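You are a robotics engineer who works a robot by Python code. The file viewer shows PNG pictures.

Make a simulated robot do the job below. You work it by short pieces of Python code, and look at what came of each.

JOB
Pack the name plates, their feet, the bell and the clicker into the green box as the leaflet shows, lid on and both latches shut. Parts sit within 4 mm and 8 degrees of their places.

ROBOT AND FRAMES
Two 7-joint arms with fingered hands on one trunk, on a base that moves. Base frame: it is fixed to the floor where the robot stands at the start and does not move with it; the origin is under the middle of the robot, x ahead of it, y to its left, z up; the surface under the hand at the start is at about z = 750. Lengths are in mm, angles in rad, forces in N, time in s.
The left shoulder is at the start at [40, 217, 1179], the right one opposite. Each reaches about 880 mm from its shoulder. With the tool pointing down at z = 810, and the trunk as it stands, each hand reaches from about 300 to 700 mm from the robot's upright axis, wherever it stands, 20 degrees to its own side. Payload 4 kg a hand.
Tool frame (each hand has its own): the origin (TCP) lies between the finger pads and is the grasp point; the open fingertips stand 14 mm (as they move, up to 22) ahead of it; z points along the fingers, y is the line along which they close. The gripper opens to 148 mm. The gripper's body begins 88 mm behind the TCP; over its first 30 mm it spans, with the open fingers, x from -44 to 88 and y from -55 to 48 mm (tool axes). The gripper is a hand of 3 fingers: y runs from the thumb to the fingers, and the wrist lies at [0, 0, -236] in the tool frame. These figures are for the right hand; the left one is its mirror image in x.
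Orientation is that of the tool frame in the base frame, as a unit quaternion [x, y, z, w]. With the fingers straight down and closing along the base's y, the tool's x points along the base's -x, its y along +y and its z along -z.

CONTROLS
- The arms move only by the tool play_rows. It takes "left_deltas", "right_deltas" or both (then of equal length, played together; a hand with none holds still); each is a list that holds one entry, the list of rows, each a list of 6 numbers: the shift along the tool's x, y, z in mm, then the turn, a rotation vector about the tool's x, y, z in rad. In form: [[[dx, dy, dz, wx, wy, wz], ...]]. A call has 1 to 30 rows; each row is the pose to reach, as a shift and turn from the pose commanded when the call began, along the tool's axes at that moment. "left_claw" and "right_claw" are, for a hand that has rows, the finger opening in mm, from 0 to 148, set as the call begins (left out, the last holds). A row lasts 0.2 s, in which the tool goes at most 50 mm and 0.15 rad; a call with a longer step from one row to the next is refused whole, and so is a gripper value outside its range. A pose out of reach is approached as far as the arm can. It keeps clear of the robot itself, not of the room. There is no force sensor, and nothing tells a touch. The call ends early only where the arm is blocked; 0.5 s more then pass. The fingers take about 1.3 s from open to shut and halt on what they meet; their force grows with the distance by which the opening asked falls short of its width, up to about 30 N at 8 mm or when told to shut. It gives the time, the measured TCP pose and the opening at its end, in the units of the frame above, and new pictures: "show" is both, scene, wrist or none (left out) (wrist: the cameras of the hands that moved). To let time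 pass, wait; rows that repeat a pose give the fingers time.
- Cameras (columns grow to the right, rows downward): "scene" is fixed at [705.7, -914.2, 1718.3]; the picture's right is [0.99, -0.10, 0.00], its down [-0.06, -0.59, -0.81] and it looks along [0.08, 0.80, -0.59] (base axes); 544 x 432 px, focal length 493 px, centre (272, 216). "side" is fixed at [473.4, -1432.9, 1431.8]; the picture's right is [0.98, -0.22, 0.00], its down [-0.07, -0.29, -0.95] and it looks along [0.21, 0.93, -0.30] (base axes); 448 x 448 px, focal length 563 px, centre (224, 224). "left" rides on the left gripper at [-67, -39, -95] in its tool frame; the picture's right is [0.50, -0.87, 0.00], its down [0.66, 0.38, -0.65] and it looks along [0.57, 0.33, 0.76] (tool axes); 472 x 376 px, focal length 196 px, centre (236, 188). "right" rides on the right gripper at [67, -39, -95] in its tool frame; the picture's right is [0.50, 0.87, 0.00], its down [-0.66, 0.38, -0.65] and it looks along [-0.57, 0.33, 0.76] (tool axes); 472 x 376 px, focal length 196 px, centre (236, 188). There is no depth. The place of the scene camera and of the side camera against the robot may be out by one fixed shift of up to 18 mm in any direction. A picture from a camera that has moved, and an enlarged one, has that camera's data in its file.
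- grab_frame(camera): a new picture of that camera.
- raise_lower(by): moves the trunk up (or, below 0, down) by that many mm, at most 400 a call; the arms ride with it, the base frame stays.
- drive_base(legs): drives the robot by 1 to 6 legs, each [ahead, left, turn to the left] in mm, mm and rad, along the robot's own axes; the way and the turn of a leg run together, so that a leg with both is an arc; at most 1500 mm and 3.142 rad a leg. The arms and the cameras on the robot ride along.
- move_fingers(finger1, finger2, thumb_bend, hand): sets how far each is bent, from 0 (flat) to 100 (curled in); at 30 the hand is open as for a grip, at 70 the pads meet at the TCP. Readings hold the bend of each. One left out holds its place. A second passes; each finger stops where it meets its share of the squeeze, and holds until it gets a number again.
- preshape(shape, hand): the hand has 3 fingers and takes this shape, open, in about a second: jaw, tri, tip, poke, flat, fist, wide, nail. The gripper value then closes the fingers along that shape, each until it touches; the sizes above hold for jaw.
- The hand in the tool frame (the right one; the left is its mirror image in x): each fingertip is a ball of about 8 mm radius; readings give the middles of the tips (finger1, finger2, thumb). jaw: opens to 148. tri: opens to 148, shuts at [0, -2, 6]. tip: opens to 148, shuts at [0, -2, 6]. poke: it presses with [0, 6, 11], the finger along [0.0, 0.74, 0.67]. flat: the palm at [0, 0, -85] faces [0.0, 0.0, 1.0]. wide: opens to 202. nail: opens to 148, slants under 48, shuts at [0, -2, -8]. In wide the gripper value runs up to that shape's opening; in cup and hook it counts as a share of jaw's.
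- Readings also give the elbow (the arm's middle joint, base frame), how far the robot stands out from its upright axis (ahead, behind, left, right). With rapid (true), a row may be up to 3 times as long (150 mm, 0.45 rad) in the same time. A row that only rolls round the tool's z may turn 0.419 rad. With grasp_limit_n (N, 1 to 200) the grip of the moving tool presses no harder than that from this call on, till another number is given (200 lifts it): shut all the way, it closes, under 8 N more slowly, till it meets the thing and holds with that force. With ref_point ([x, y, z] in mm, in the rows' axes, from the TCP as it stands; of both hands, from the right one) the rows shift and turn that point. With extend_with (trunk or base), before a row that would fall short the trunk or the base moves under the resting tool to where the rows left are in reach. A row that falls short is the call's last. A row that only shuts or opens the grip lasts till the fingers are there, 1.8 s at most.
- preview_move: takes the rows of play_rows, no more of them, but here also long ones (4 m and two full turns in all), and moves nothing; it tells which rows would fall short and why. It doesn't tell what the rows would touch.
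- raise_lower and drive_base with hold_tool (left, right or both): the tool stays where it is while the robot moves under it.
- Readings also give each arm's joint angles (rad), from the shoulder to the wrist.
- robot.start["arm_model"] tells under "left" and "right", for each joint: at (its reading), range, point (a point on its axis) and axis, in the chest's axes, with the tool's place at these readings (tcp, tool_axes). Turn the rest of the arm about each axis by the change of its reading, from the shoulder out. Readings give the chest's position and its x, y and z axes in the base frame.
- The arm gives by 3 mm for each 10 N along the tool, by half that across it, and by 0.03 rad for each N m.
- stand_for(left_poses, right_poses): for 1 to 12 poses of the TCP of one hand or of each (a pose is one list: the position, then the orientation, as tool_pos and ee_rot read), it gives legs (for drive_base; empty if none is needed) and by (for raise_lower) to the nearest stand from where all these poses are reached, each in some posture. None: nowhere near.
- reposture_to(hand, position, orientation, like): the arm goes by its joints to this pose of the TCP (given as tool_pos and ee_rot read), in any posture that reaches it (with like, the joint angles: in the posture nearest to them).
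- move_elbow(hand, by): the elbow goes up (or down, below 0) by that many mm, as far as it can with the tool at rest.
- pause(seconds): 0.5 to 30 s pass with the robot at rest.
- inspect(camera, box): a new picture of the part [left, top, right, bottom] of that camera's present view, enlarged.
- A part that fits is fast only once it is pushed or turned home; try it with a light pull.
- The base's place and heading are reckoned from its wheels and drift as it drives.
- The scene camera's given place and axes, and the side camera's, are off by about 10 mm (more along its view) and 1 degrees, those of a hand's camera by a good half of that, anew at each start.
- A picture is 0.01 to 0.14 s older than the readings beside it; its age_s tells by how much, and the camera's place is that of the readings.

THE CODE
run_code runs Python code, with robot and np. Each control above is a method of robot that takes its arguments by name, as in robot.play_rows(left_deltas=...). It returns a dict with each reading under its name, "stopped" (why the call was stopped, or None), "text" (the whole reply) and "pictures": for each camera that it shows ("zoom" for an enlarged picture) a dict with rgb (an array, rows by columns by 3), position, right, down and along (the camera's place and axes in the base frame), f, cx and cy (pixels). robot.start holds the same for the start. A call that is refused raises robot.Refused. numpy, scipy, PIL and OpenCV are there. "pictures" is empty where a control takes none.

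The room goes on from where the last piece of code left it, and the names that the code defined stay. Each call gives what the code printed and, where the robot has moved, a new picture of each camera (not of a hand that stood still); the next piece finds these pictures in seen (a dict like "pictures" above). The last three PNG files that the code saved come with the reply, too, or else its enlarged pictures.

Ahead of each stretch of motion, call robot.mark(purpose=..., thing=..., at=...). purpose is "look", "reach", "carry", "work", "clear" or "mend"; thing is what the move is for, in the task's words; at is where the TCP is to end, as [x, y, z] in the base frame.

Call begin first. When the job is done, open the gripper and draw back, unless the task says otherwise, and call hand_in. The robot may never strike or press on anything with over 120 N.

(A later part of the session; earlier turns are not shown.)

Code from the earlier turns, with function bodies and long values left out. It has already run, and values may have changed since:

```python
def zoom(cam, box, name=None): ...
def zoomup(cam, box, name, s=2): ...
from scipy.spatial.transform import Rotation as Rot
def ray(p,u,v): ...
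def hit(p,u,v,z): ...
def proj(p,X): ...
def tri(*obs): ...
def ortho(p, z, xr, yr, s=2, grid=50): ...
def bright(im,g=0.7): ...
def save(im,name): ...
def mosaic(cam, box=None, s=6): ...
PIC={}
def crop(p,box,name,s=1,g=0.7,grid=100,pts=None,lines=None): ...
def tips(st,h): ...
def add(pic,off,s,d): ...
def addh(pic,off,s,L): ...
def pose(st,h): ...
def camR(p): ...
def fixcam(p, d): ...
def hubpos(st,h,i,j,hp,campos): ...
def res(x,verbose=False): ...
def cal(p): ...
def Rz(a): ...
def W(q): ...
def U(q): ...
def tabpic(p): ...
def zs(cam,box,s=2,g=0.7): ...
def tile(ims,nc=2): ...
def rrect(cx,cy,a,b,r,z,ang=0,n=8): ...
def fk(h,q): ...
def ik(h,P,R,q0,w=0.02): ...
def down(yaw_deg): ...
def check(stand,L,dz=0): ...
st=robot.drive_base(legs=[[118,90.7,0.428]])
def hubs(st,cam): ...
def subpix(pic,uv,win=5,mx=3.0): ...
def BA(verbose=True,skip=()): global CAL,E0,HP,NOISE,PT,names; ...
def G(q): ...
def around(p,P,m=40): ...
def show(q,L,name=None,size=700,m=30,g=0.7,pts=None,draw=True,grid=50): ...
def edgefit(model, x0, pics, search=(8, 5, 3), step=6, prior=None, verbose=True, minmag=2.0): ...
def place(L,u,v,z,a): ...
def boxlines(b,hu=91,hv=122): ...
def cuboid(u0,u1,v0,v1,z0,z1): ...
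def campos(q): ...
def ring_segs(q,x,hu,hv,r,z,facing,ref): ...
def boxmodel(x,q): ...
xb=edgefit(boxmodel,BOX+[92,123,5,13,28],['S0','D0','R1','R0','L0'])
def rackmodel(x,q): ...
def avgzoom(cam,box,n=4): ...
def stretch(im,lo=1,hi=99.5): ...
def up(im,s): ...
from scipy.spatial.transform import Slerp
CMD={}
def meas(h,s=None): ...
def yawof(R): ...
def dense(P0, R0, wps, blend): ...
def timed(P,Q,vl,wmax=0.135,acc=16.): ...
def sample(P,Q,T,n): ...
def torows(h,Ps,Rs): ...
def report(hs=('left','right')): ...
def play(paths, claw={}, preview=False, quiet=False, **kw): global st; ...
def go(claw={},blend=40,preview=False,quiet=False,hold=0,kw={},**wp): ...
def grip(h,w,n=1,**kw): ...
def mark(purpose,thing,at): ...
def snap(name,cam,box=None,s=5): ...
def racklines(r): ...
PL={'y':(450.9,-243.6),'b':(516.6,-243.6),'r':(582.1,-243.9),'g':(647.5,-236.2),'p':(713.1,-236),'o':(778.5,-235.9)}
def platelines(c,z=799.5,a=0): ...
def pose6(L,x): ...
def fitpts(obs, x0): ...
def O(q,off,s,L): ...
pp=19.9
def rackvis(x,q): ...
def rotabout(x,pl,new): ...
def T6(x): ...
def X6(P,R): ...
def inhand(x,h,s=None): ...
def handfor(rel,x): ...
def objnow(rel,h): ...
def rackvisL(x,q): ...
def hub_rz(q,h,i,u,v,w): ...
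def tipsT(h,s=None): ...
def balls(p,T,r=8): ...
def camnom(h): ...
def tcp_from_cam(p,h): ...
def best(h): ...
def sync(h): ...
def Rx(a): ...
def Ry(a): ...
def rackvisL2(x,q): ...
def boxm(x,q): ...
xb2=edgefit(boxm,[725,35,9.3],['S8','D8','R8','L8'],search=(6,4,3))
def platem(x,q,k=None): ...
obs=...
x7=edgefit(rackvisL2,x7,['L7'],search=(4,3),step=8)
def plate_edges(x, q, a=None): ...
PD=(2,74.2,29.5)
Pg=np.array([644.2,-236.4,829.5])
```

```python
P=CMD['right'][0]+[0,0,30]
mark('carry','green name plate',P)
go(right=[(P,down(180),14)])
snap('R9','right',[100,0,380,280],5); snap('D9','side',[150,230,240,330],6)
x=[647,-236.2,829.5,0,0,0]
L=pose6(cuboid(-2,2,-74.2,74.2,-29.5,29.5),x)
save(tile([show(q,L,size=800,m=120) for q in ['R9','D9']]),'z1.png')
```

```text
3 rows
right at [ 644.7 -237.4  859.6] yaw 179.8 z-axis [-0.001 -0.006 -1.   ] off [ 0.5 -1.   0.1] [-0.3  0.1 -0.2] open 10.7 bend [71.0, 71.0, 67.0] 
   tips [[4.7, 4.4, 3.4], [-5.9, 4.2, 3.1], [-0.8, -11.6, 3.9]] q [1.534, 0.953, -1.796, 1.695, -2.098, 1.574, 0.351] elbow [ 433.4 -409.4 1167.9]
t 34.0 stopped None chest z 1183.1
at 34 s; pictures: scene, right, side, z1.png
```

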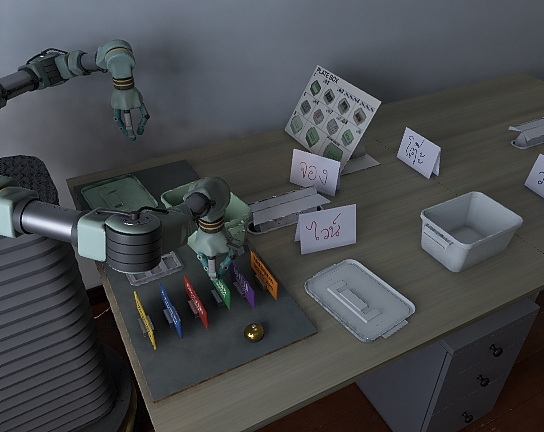

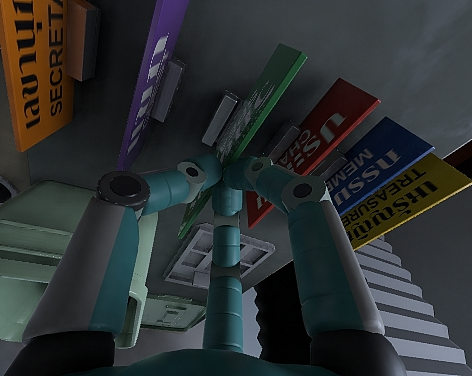

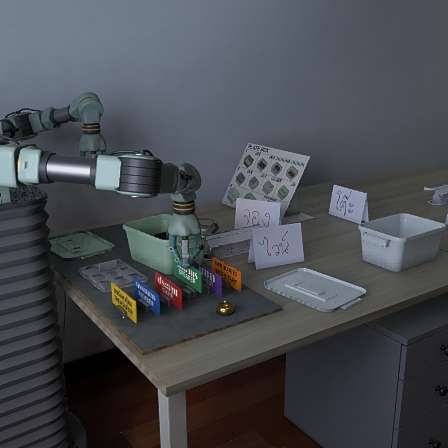

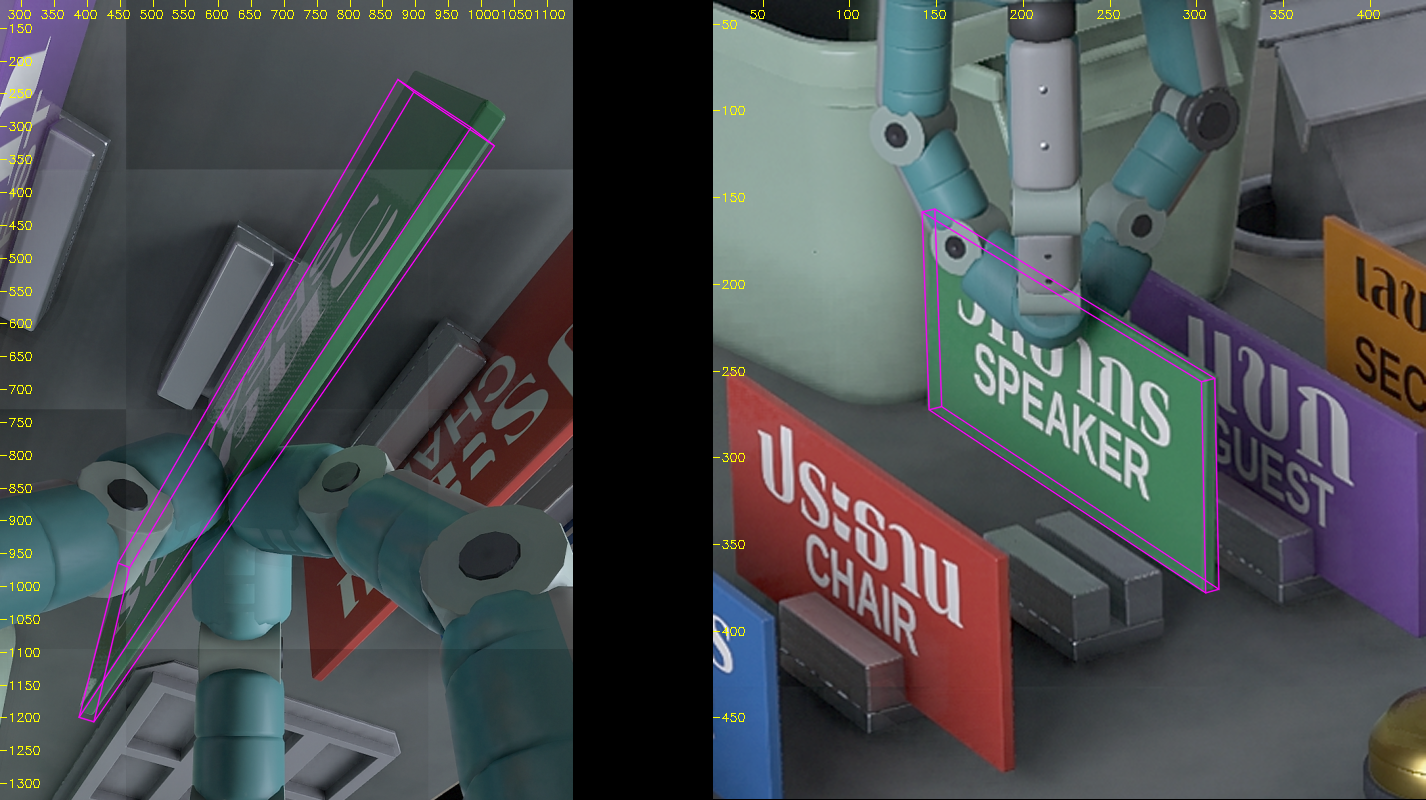

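```python
RK=np.array([727,32.7,765.4,9.7])
SLOT={k:(i-2.5)*19.9 for i,k in enumerate('roygbp')}
def slotpos(k,zb): return np.array([RK[0],RK[1],0])+Rz(np.radians(RK[3]))@[SLOT[k],0,0]+[0,0,zb+29.5]
Rt=down(180+RK[3]); Pt=slotpos('g',846)-Rt@[0,-3.5,30]
P=CMD['right'][0]
wp=[([P[0]+5,P[1]+5,975],down(182),45),([Pt[0],Pt[1]-3,975],Rt,45),(Pt,Rt,35)]
mark('carry','green name plate',Pt)
go(right=wp,blend=60)
snap('R10','right',[0,0,472,300],5); snap('S10','scene',[150,140,280,280],6)
BOXL=lambda b:place([rrect(0,0,92.6,122.9,26,0),rrect(0,0,86.4,116.7,20,0)],b[0],b[1],883.7,b[2])
P,R=best('right'); xp=np.r_[P+R@[0,-3.5,30],RK[3],0,0]
crop(G('R10'),[300,0,2200,1400],'z1.png',0.75,0.5,100,lines=racklines(RK)+[(l,(0,255,255)) for l in pose6(cuboid(-2,2,-74.2,74.2,-29.5,29.5),xp)])
```

```text
13 rows
right at [733.9  32.7 905.7] yaw -170.2 z-axis [ 0.004 -0.002 -1.   ] off [ 0.5 -1.1  0.2] [-0.1 -0.2  0.1] open 8.1 bend [71.0, 71.0, 67.0] 
   tips [[6.4, 4.0, 4.1], [-5.8, 3.8, 3.9], [-0.4, -11.6, 5.7]] q [1.581, 0.23, -1.737, 1.143, -2.023, 1.709, 0.274] elbow [ 545.  -176.9 1185.6]
t 38.2 stopped None chest z 1184.2
at 38 s; pictures: scene, right, side, z1.png
```

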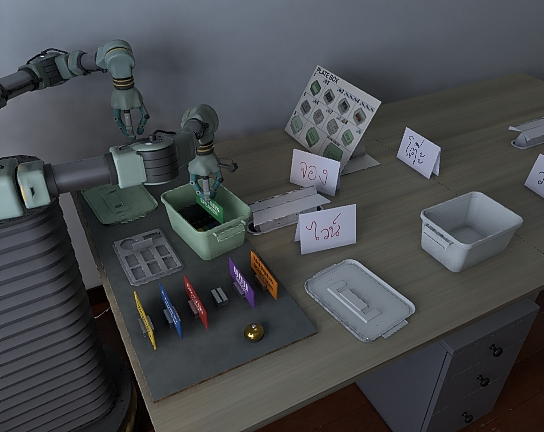

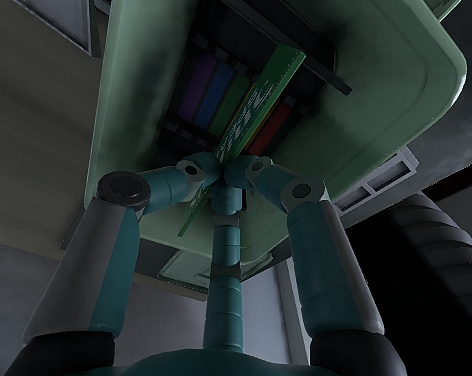

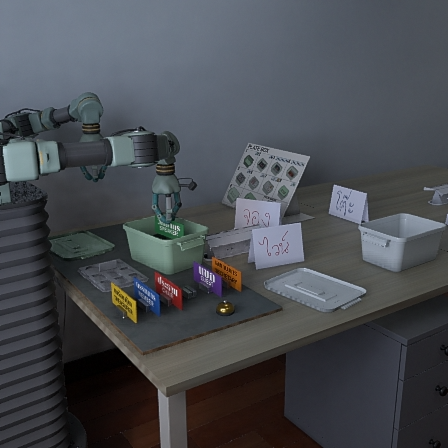

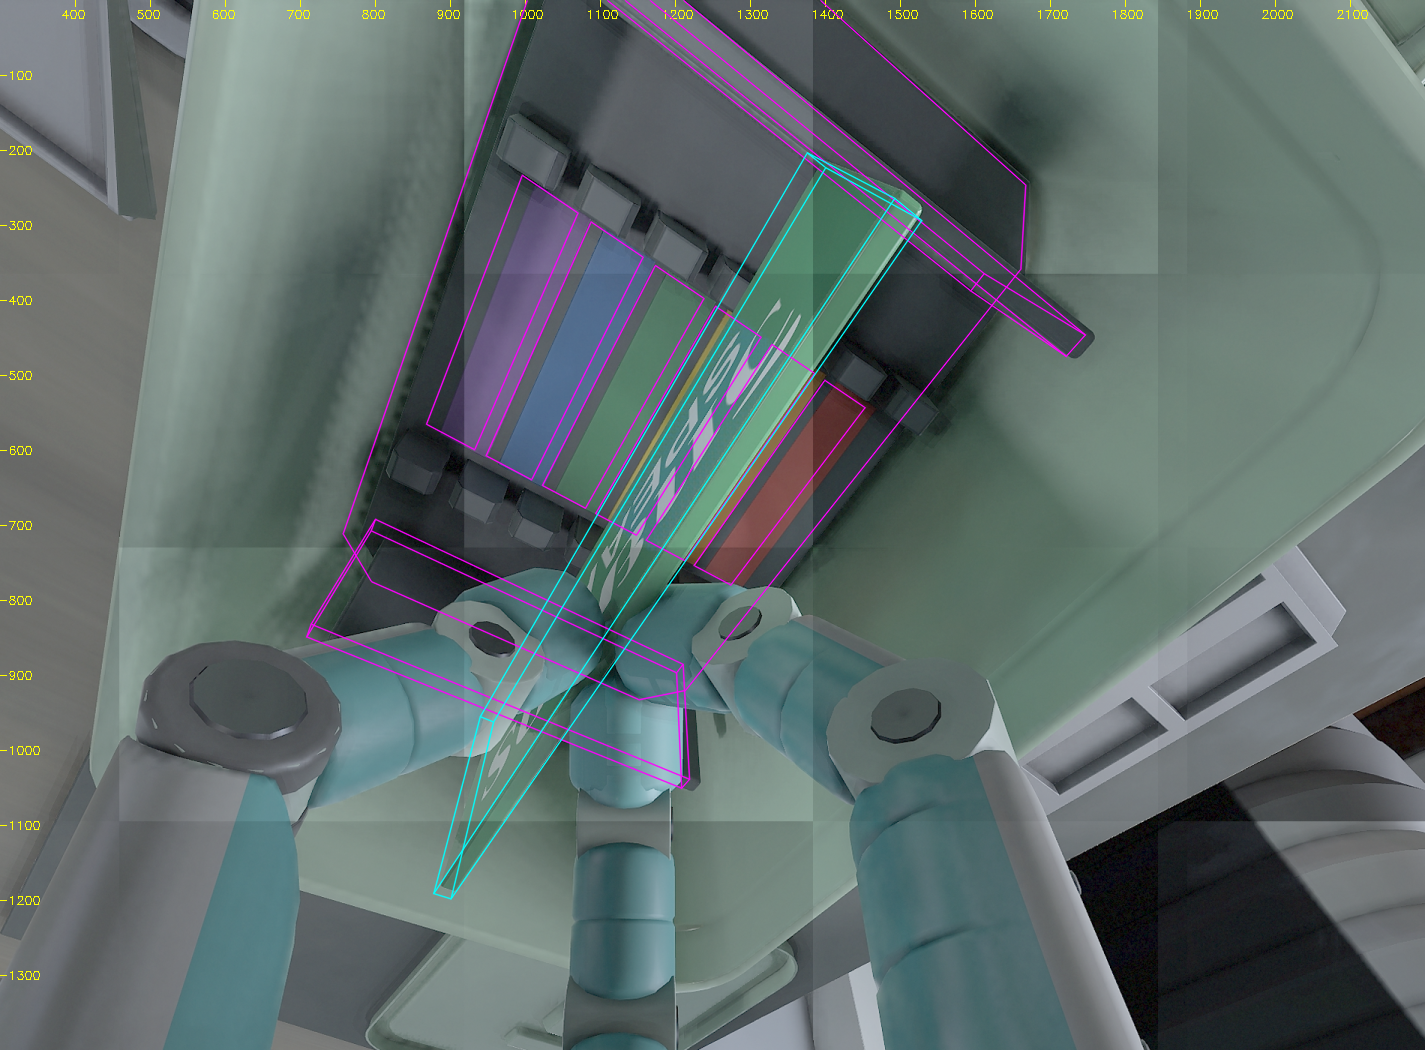

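```python
def stripes(x,ks,extra=True):
    L=[]
    for k in ks:
        cc=(k-2.5)*19.9
        L+=[np.array([[cc-8,-30,3],[cc-8,35,3]]),np.array([[cc+8,-30,3],[cc+8,35,3]]),np.array([[cc-7,37,3],[cc+7,37,3]])]
    if extra: L+=[np.array([[-60,-82,65.5],[20,-82,65.5]]),np.array([[-62,-81,65.5],[-62,-78,65.5]])]
    return place(L,*x)
xr10=edgefit(lambda x,q:stripes(x,[0,3,4,5]),[723.5,32.2,765.4,9.7],['R10'],search=(8,5,3),step=6)
BOX=[724.4,35,883.7,9.5]
def boxin(x,q): 
    y=np.r_[x[0],x[1],883.7,x[2]]; return place([rrect(0,0,92.6-.6,122.9-.6,26,-.6,n=5)],*y)
xb10=edgefit(boxin,[724,34,9.5],['R10'],search=(14,8,4))
def plate_edges(x,q):
    p,R=T6(x); c=R.T@(campos(q)-p); hu=x[6] if len(x)>6 else PD[0]; hv,hz=PD[1:]; s=1 if CS>0 else -1; L=[]
    L+=[np.array([[-s*hu,-hv+2,hz],[-s*hu,-20,hz]]),np.array([[-s*hu,45,hz],[-s*hu,hv-2,hz]])]
    L+=[np.array([[s*hu,-hv+2,hz],[s*hu,-20,hz]])]
    L+=[np.array([[s*hu,-hv+2,-hz],[s*hu,0,-hz]])]
    L+=[np.array([[s*hu,-hv,-hz+2],[s*hu,-hv,hz-2]]),np.array([[s*hu,hv,-10],[s*hu,hv,hz-2]]),np.array([[-hu*.7,-hv,hz],[hu*.7,-hv,hz]]),np.array([[-hu*.7,hv,hz],[hu*.7,hv,hz]])]
    return pose6(L,x)
CS=1
xp10=edgefit(plate_edges,np.r_[xp+[0,-0.8,0,0,0,0],2],['R10'],search=(14,8,4,3),prior=[2,2,1.5,2,3,2,0.5])
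print(xp)
def teeth(r):
    L=[]
    for k in range(7):
        for s in(-1,1): L+=cuboid((k-3)*19.9-7,(k-3)*19.9+7,s*39,s*47,3,25)[1:2]
    return place(L,*r)
crop(G('R10'),[750,100,1800,1300],'z1.png',1,0.5,100,lines=racklines(xr10)+teeth(xr10)+[(l,(0,255,255)) for l in pose6(cuboid(-xp10[6],xp10[6],-74.2,74.2,-29.5,29.5),xp10)])
L=pose6(cuboid(-xp10[6],xp10[6],-74.2,74.2,-29.5,29.5),xp10)
show('S10',[(l,(0,255,255)) for l in L]+racklines(xr10)+BOXL(xb10),'z2.png',size=1000,g=0.5)
```

```text
fit [722.86  32.39 764.58  10.42] [('R10', 462, 469, 0.43)]
fit [723.73  31.2    9.38] [('R10', 122, 518, 0.16)]
fit [735.18  31.41 873.14   9.64   1.64   0.56   1.66] [('R10', 245, 249, 0.43)]
[736.5  32.6 875.3   9.7   0.    0. ]
at 38 s; pictures: z1.png, z2.png
```

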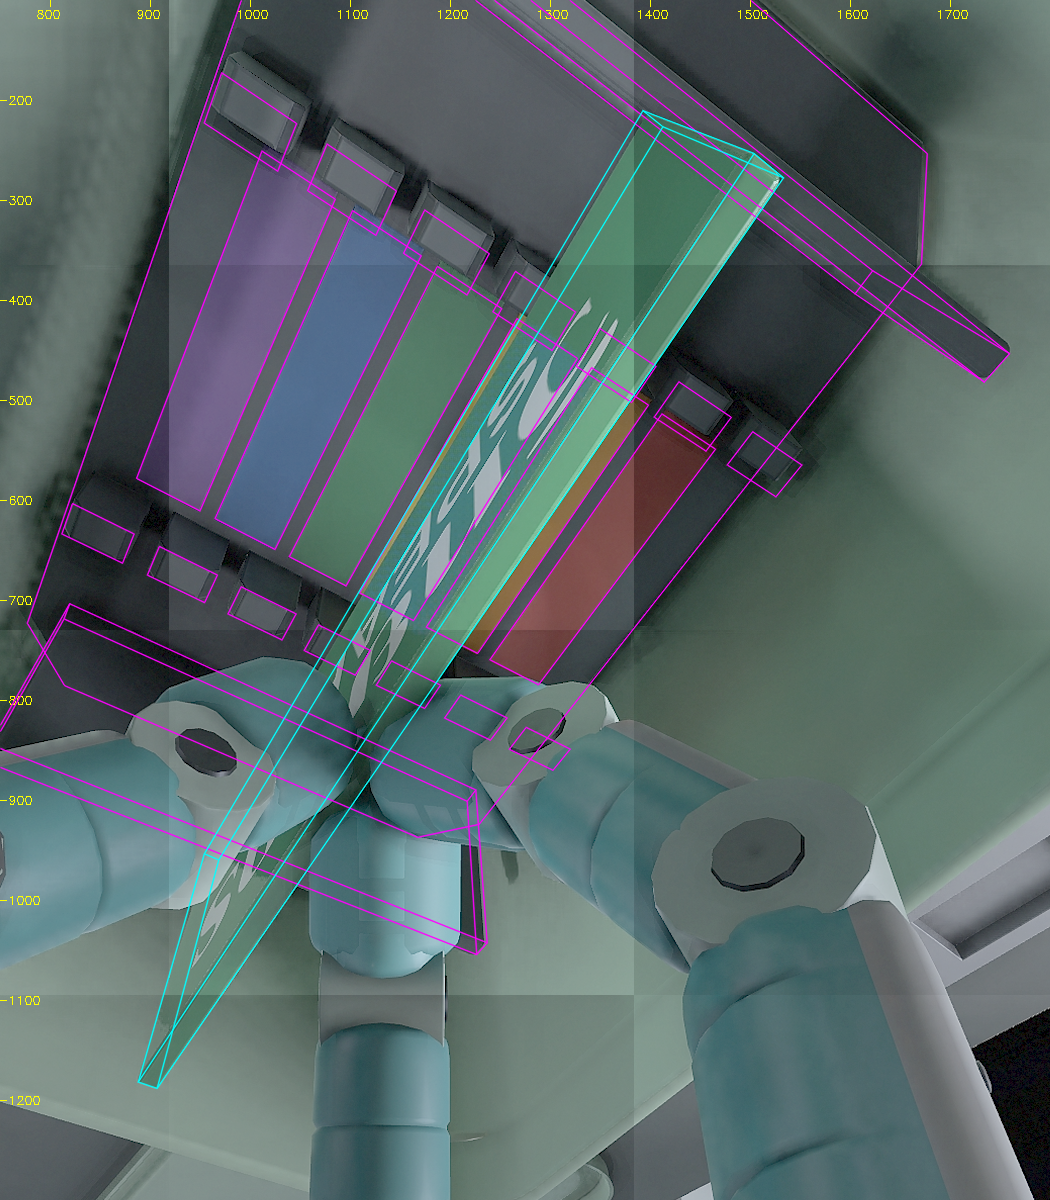

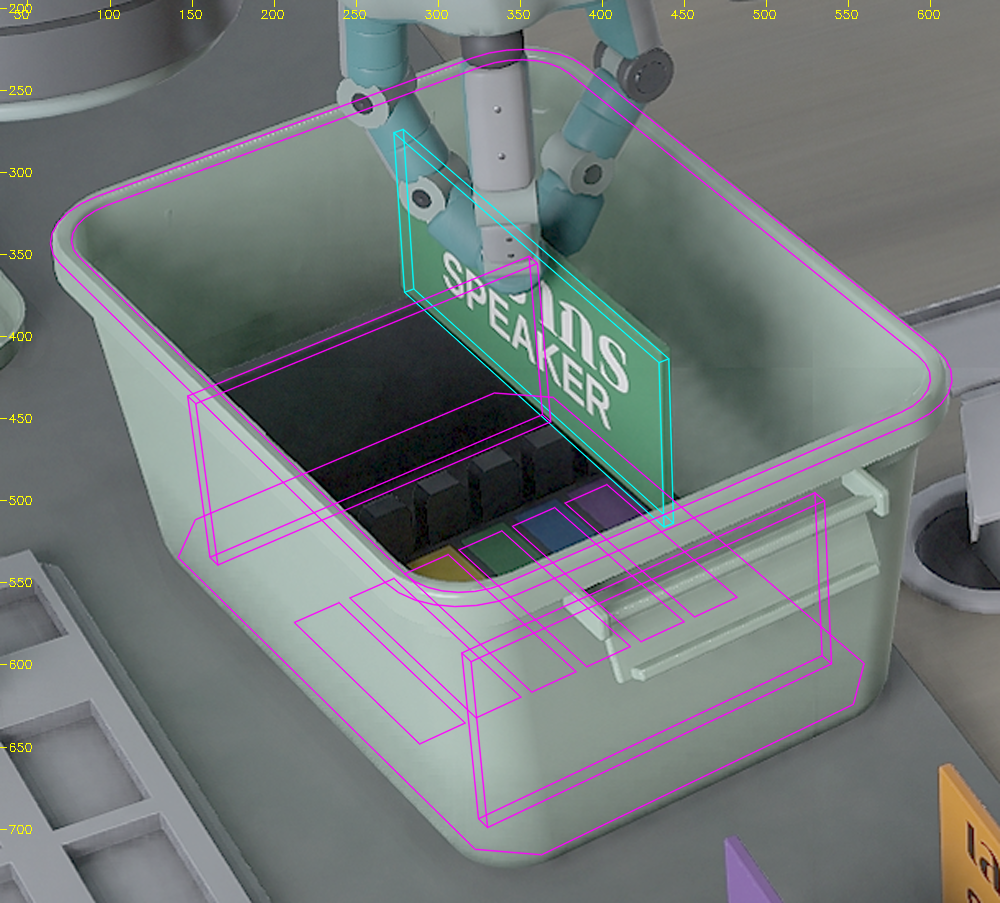

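```python
RK=xr10.copy()
def insert(k,xp,h_above,lean=0):
    # xp: fitted plate pose in the same picture as RK; returns waypoints
    sync('right'); P,R=CMD['right']; p,r=T6(xp)
    bot=p+r@[0,0,-29.5]
    tgt=slotpos(k,0); tgt[2]=bot[2]
    dy=(RK[3]-xp[3]+90)%180-90
    dR=Rz(np.radians(RK[3]))@Ry(lean)@Rx(-0.0*xp[5])@Rz(np.radians(dy-RK[3]))
    R2=dR@R; P2=tgt+dR@(P-bot); dz=RK[2]+3+h_above-bot[2]
    print('shift',(tgt-bot)[:2],'dyaw',round(dy,2),'dz',round(dz,1))
    return [(P2+[0,0,-5],R2,8),(P2+[0,0,dz+22],R2,20),(P2+[0,0,dz],R2,9)]
wp=insert('g',xp10,1.5)
mark('carry','green name plate',wp[-1][0])
go(right=wp,blend=3)
snap('R11','right',[100,0,400,280],5)
P,R=best('right'); P0,R0=tcp_from_cam(PIC['R10'],'right'); P1,R1=tcp_from_cam(PIC['R11'],'right')
p,r=T6(xp10); xp=X6(P1+R1@R0.T@(p-P0),R1@R0.T@r)
crop(G('R11'),[200,0,1500,1400],'z1.png',0.8,0.5,100,lines=racklines(RK)+teeth(RK)+[(l,(0,255,255)) for l in pose6(cuboid(-1.7,1.7,-74.2,74.2,-29.5,29.5),xp)])
```

```text
shift [-1.7  2.6] dyaw 0.78 dz -74.6
7 rows
right at [729.5  36.6 832.3] yaw -169.7 z-axis [ 0.002 -0.006 -1.   ] off [-1.9  1.9  1.6] [-0.1  0.1 -0.3] open 6.2 bend [70.0, 70.0, 68.0] 
   tips [[6.9, 5.2, 5.6], [-8.5, 5.1, 4.3], [-0.1, -12.9, 5.6]] q [1.452, 0.201, -1.751, 1.084, -2.059, 1.593, 0.302] elbow [ 546.2 -168.1 1137.9]
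t 40.2 stopped None chest z 1184.2
at 40 s; pictures: scene, right, side, z1.png
```

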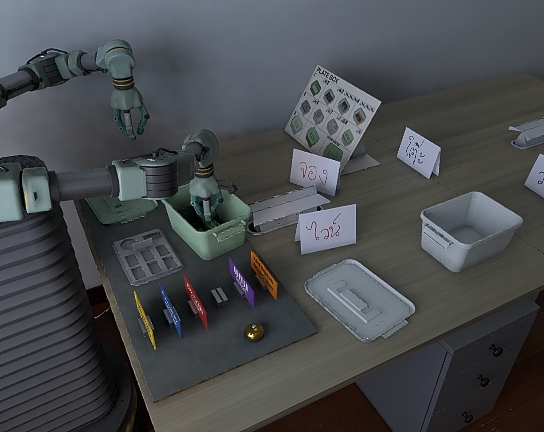

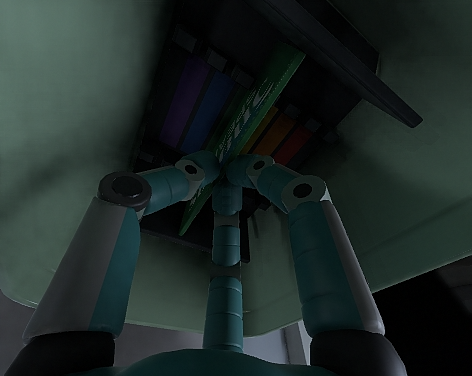

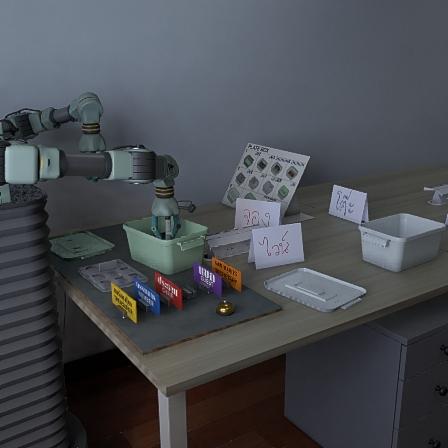

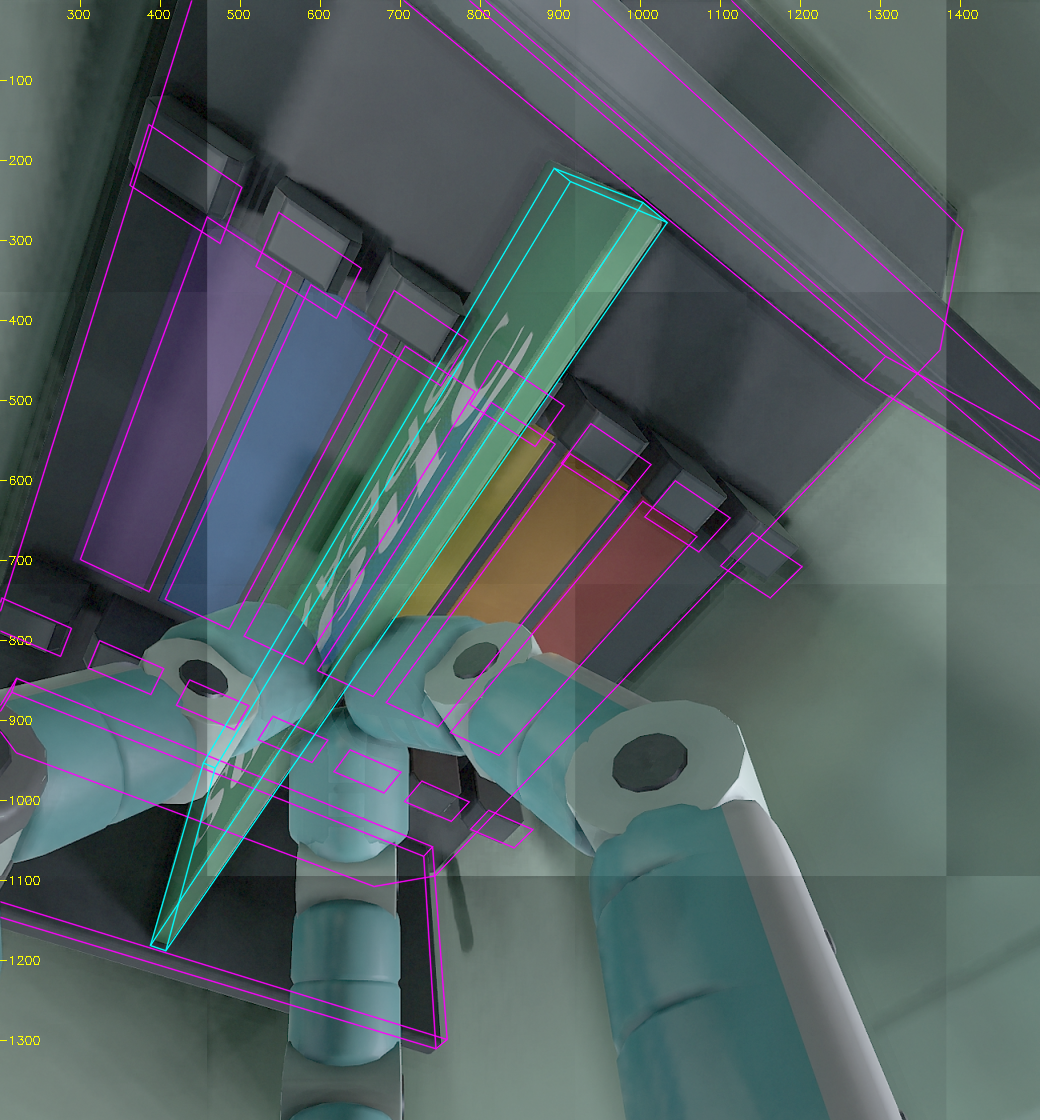

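```python
NAME=dict(r='red',o='orange',y='yellow',g='green',b='blue',p='purple')
def fetch(k,prev,yaw=180,rel_open=30):
    # release the previous plate, fetch plate k, hover over its slot
    P,R=CMD['right']
    mark('clear',NAME[prev]+' name plate',P+[0,0,85])
    grip('right',rel_open,quiet=True)
    sync('right'); P,R=CMD['right']
    Rg=down(yaw); off=3.3 if yaw==180 else -3.3
    Pg=np.array([PL[k][0]-0.3-off,PL[k][1]-0.8,829.0])
    mark('reach',NAME[k]+' name plate',Pg)
    Rm=Slerp([0,1],Rot.from_matrix([R,Rg]))
    go(right=[([P[0],P[1],935],R,45),([Pg[0],Pg[1],915],Rg,45),(Pg+[0,0,22],Rg,40),(Pg,Rg,18)],blend=[35,50,0],claw={'right':30},quiet=True)
    grip('right',7.5)
    Rt=Rz(np.radians(RK[3]))@Rg
    relp=Rg.T@np.array([off,0,-30.5]); Pt=slotpos(k,846)-Rt@relp
    mark('carry',NAME[k]+' name plate',Pt)
    go(right=[([Pg[0],Pg[1],975],Rg,45),([Pt[0],Pt[1],975],Rt,45),(Pt,Rt,35)],blend=60)
    return relp
def lookplate(name,relp,k,ks):
    snap(name,'right',[100,0,400,280],5)
    P,R=tcp_from_cam(PIC[name],'right'); xp=np.r_[P+R@relp,RK[3],0,0]
    return xp
relp=fetch('b','g')
xp=lookplate('R12',relp,'b',None)
cy=lambda x:[(l,(0,255,255)) for l in pose6(cuboid(-1.7,1.7,-74.2,74.2,-29.5,29.5),x)]
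def seated(k): return np.r_[slotpos(k,RK[2]+3),RK[3],0,0]
crop(G('R12'),[200,0,1500,1400],'z1.png',0.8,0.5,100,lines=racklines(RK)+cy(xp)+[(l,(255,255,0)) for l,c in cy(seated('g'))])
```

```text
1 rows
right at [ 515.5 -244.9  827.1] yaw -179.9 z-axis [-0.001  0.002 -1.   ] off [ 2.5 -0.5 -1.9] [0.1 0.1 0.1] open 9.3 bend [71.0, 71.0, 67.0] 
   tips [[8.0, 4.8, 2.2], [-6.5, 4.2, 3.8], [-0.3, -10.7, 4.7]] q [1.433, 1.19, -1.84, 2.154, -2.281, 1.508, 0.628] elbow [ 361.2 -462.3 1154.9]
t 47.4 stopped None chest z 1183.3
15 rows
right at [750.9  37.7 905.4] yaw -169.2 z-axis [-0.003  0.003 -1.   ] off [ 1.9  0.5 -0.6] [0.2 0.1 0.3] open 9.4 bend [71.0, 70.0, 67.0] 
   tips [[5.7, 4.6, 1.9], [-7.0, 4.0, 5.1], [-0.3, -10.7, 4.7]] q [1.557, 0.18, -1.728, 1.007, -2.016, 1.707, 0.175] elbow [ 548.6 -158.2 1182.3]
t 51.9 stopped None chest z 1190.7
at 52 s; pictures: scene, right, side, z1.png
```

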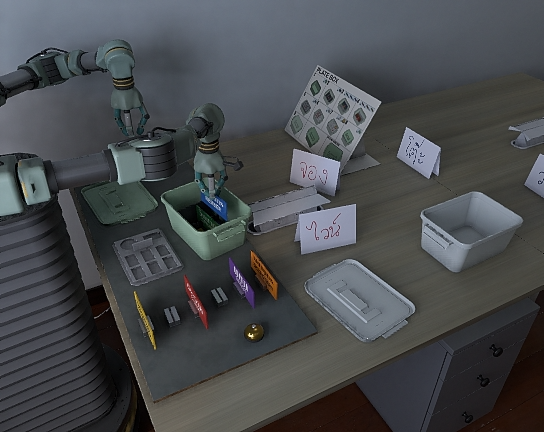

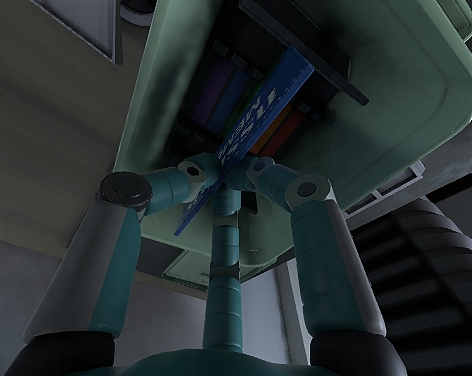

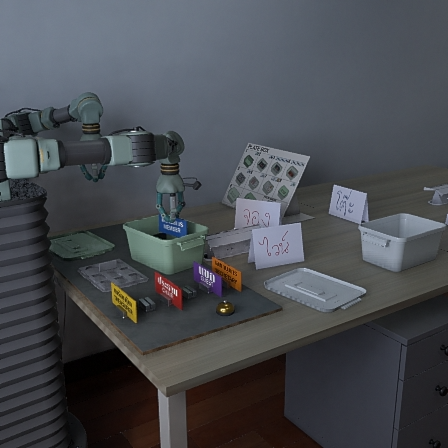

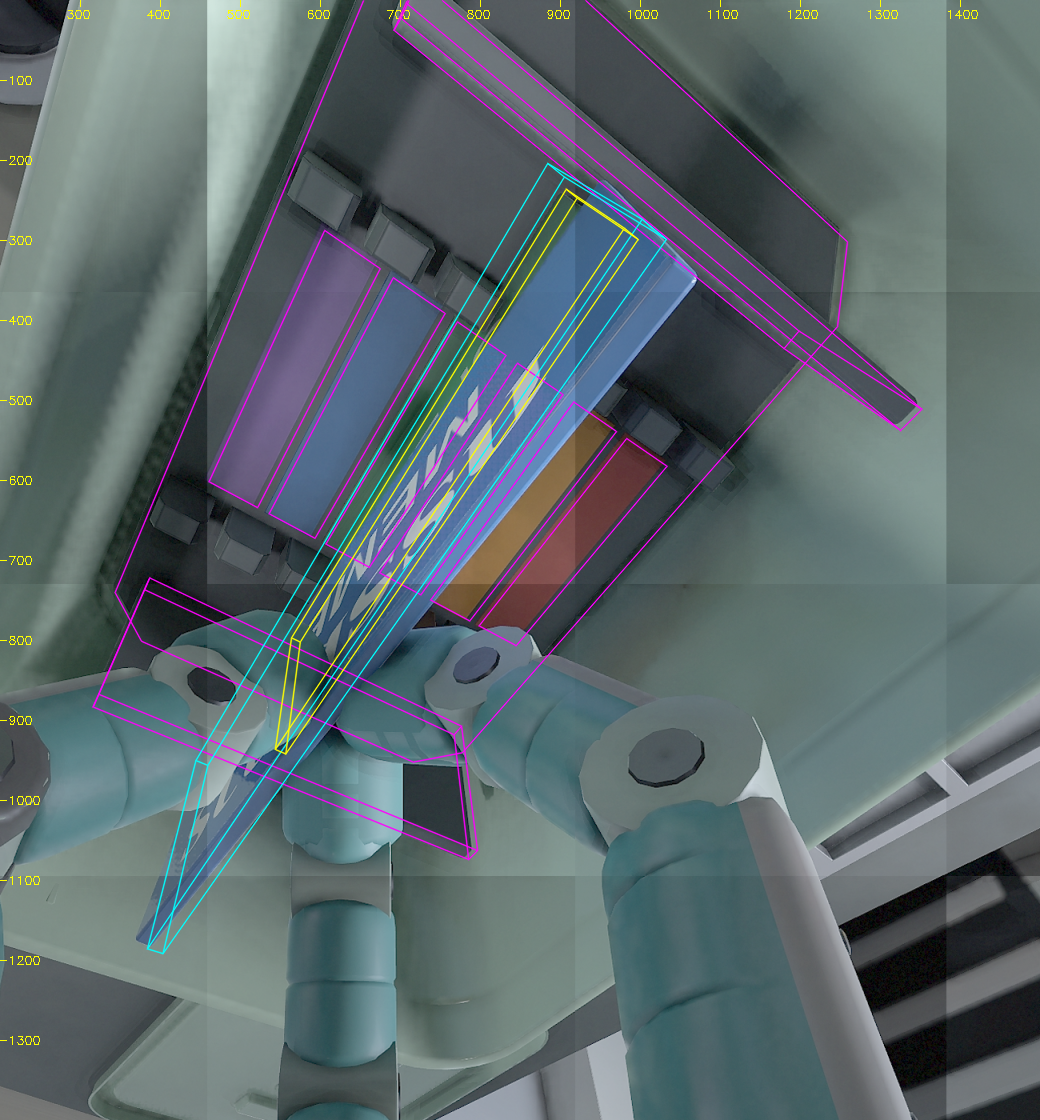

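```python
PD=(1.66,74.2,29.5)
obs=O('R12',(200,0),0.8,[((-1.66,-74.2,29.5),696,278),((1.66,-74.2,29.5),668,255),((1.66,-74.2,-29.5),597,180),((1.66,74.2,29.5),136,938),((-1.66,74.2,29.5),151,946)])
x=fitpts(obs,xp)
xp12=edgefit(plate_edges,x,['R12'],search=(8,4,3),prior=[2,2,1.5,2,3,2])
RK=edgefit(lambda x,q:stripes(x,[0,1,4,5]),RK,['R12'],search=(5,3),step=6)
crop(G('R12'),[200,0,1500,1400],'z1.png',0.8,0.5,100,lines=racklines(RK)+cy(xp12))
snap('S12','scene',[160,170,260,260],6); snap('D12','side',[120,195,215,260],6)
save(tile([show(q,cy(xp12),size=600,m=40) for q in ['S12','D12']]),'z2.png')
```

```text
pose [751.9  37.2 875.6   8.3   4.   -3.3] res [-3. -1.  2.  1.  0. -0.  0.  2. -0. -1.]
fit [752.12  36.58 876.58   8.12   3.91  -3.55] [('R12', 251, 251, 0.31)]
fit [724.21  32.77 764.31  10.42] [('R12', 411, 460, 0.3)]
at 52 s; pictures: z1.png, z2.png
```

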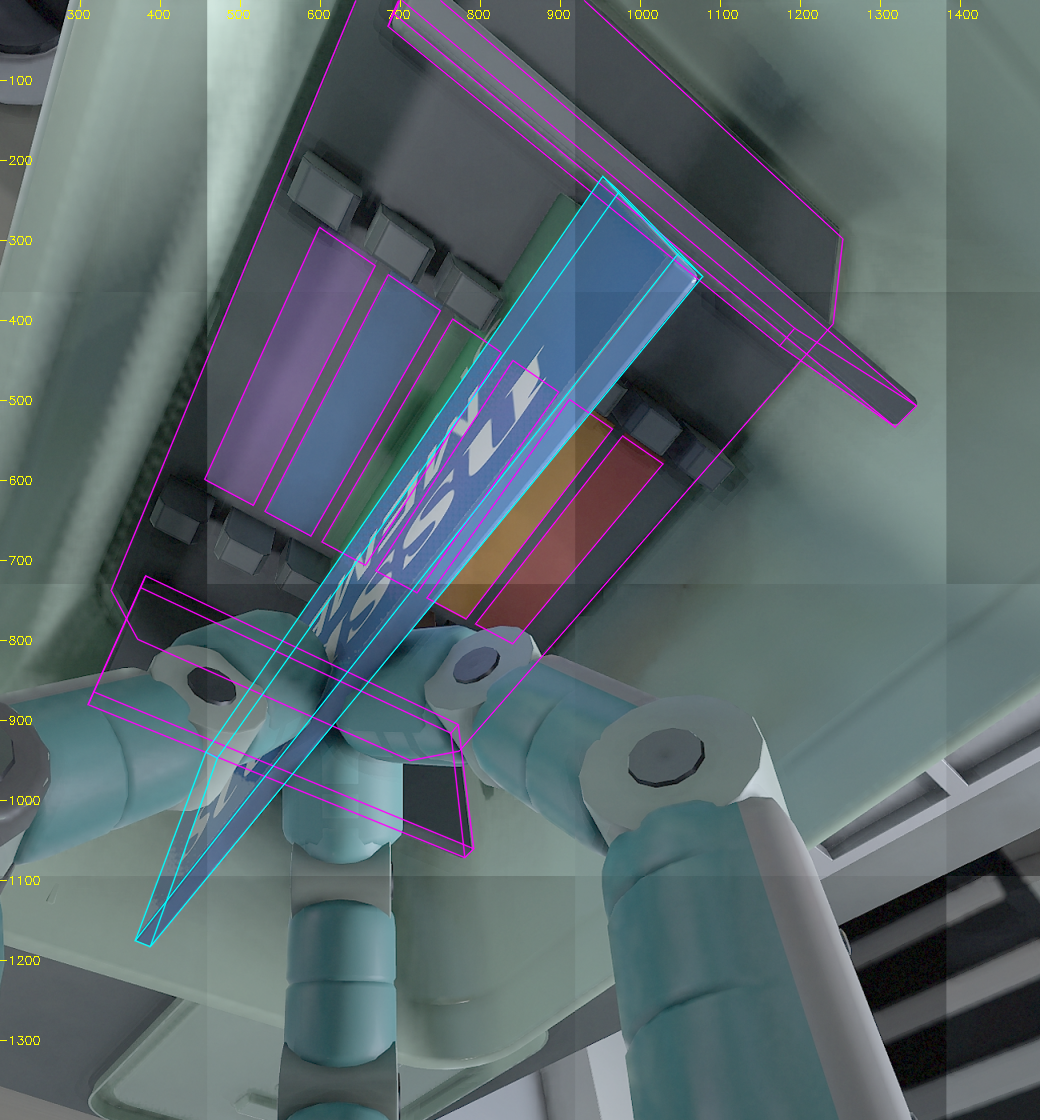

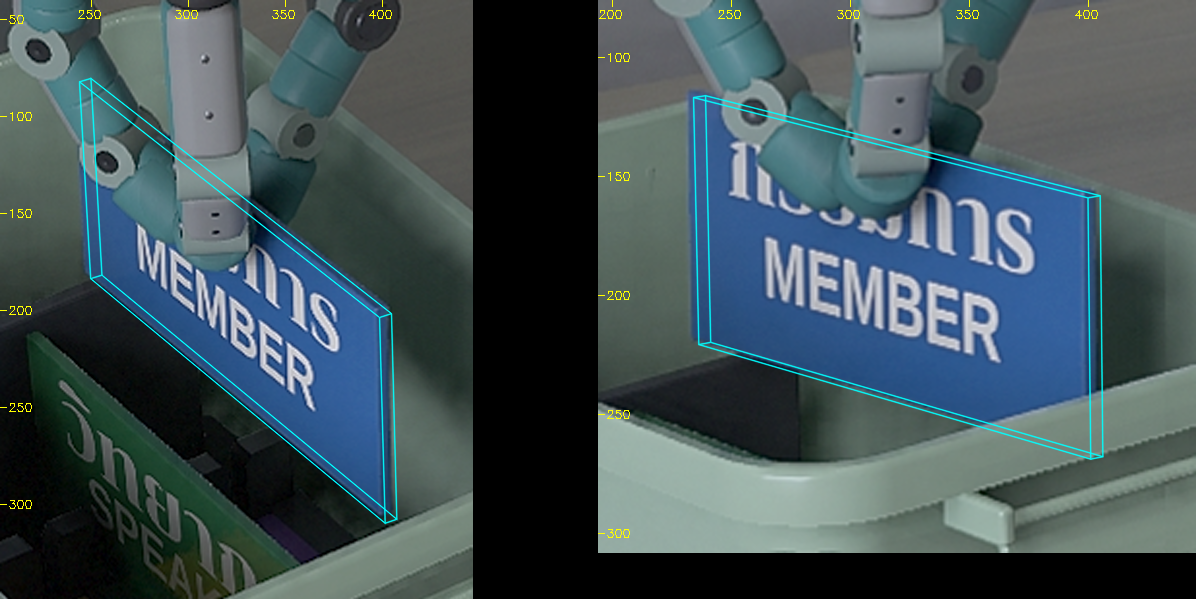

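```python
a=crop(G('R12'),[430,250,830,720],None,2,0.5,50,lines=stripes(RK,[0,1,4,5]))
b=crop(G('R12'),[750,350,1150,820],None,2,0.5,50,lines=stripes(RK,[0,1,4,5]))
save(tile([a,b]),'z1.png')
```

```text
at 52 s; pictures: z1.png
```

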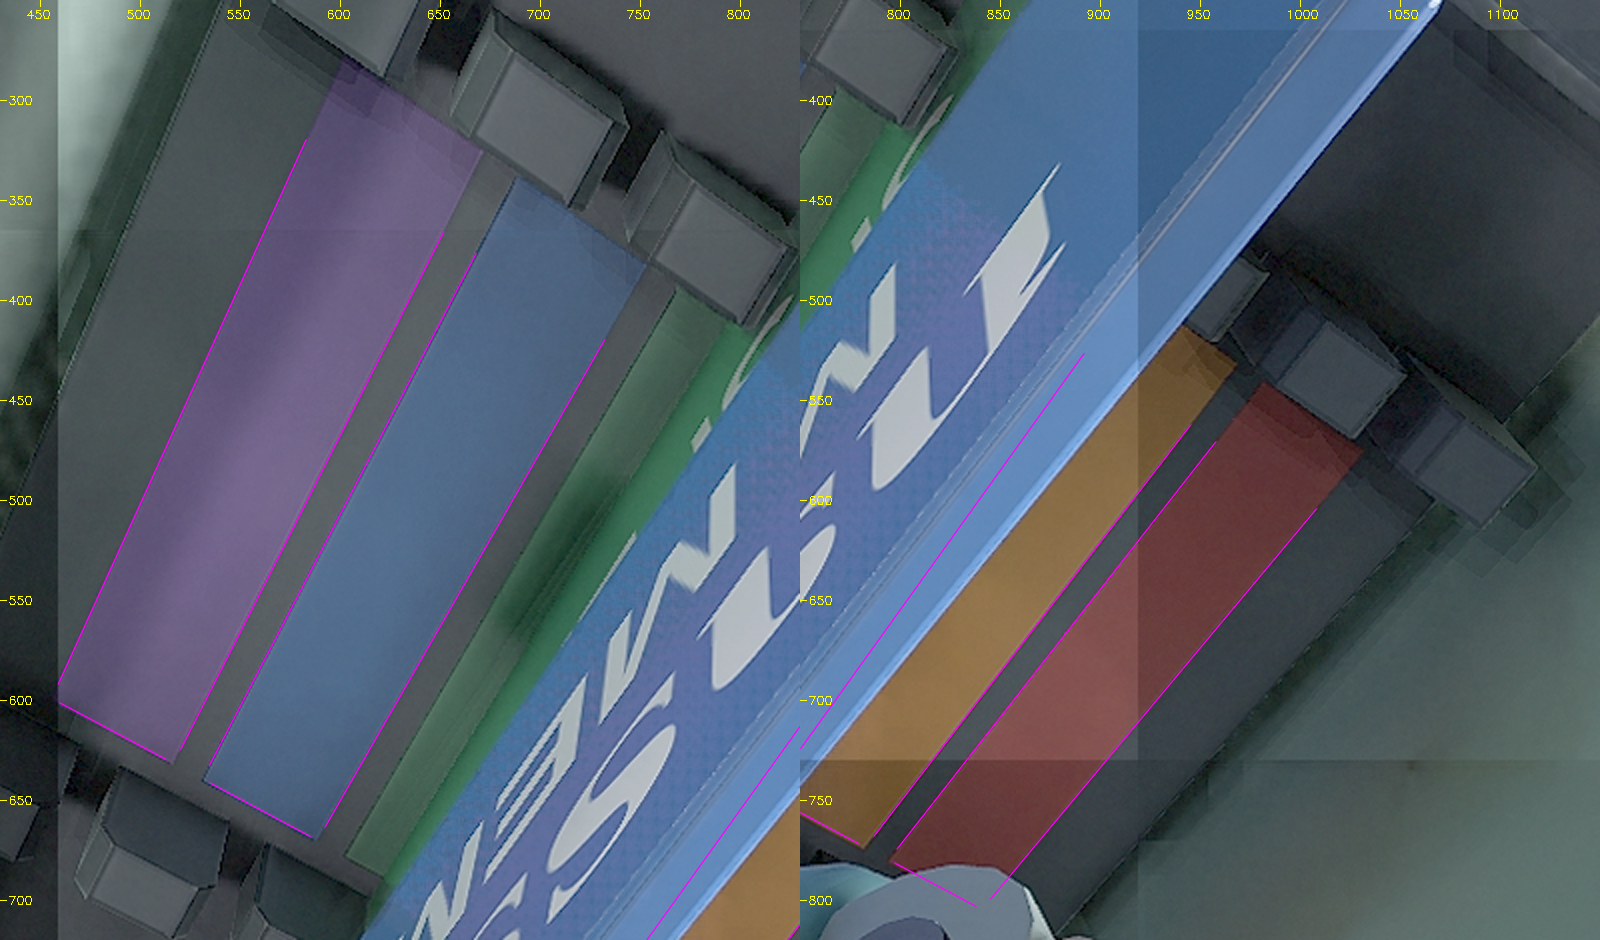

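```python
def insert(k,xp,clear=None,lean=0,h=1.5):
    sync('right'); P,R=CMD['right']; p,r=T6(xp)
    bot=p+r@[0,0,-29.5]
    tgt=slotpos(k,0); tgt[2]=bot[2]
    dR=Rz(np.radians(RK[3]))@Ry(lean)@r.T
    R2=dR@R; P2=tgt+dR@(P-bot)
    tp=(P2+np.array(st['right_fingertips'])@R2.T)
    if clear is not None:
        grip_h=tp[:,2].min()-bot[2]; h=59+clear-grip_h
    dz=RK[2]+3+h-bot[2]
    print('shift',(tgt-bot)[:2],'turn',np.degrees(Rot.from_matrix(dR).as_rotvec()),'dz',round(dz,1),'release height',round(h,1),'tips over bottom',tp[:,2]-bot[2])
    return [(P2+[0,0,-5],R2,8),(P2+[0,0,dz+18],R2,20),(P2+[0,0,dz],R2,8)]
def check_in(name,xp,ref):
    snap(name,'right',[100,0,400,280],5)
    P0,R0=tcp_from_cam(PIC[ref],'right'); P1,R1=tcp_from_cam(PIC[name],'right')
    p,r=T6(xp); x=X6(P1+R1@R0.T@(p-P0),R1@R0.T@r); print(x)
    crop(G(name),[200,0,1500,1400],'z1.png',0.8,0.5,100,lines=racklines(RK)+cy(x))
    return x
wp=insert('b',xp12,clear=7)
mark('carry','blue name plate',wp[-1][0])
go(right=wp,blend=3)
x=check_in('R13',xp12,'R12')
```

```text
shift [3.2 3.7] turn [ 4.1 -3.3  2.2] dz -65.7 release height 14.2 tips over bottom [54.1 51.8 52.8]
10 rows
right at [748.4  37.7 838.5] yaw -167.5 z-axis [ 0.052  0.074 -0.996] off [-2.1  0.7  0.3] [-0.1  0.1 -0.3] open 10.2 bend [72.0, 71.0, 67.0] 
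   tips [[5.7, 4.6, 1.9], [-7.3, 4.5, 3.4], [-0.3, -10.7, 4.7]] q [1.424, 0.234, -1.689, 1.073, -2.065, 1.511, 0.251] elbow [ 543.4 -177.  1134.6]
t 54.5 stopped None chest z 1190.7
[751.7  37.6 812.6  10.2   0.1  -0.1]
at 54 s; pictures: scene, right, side, z1.png
```

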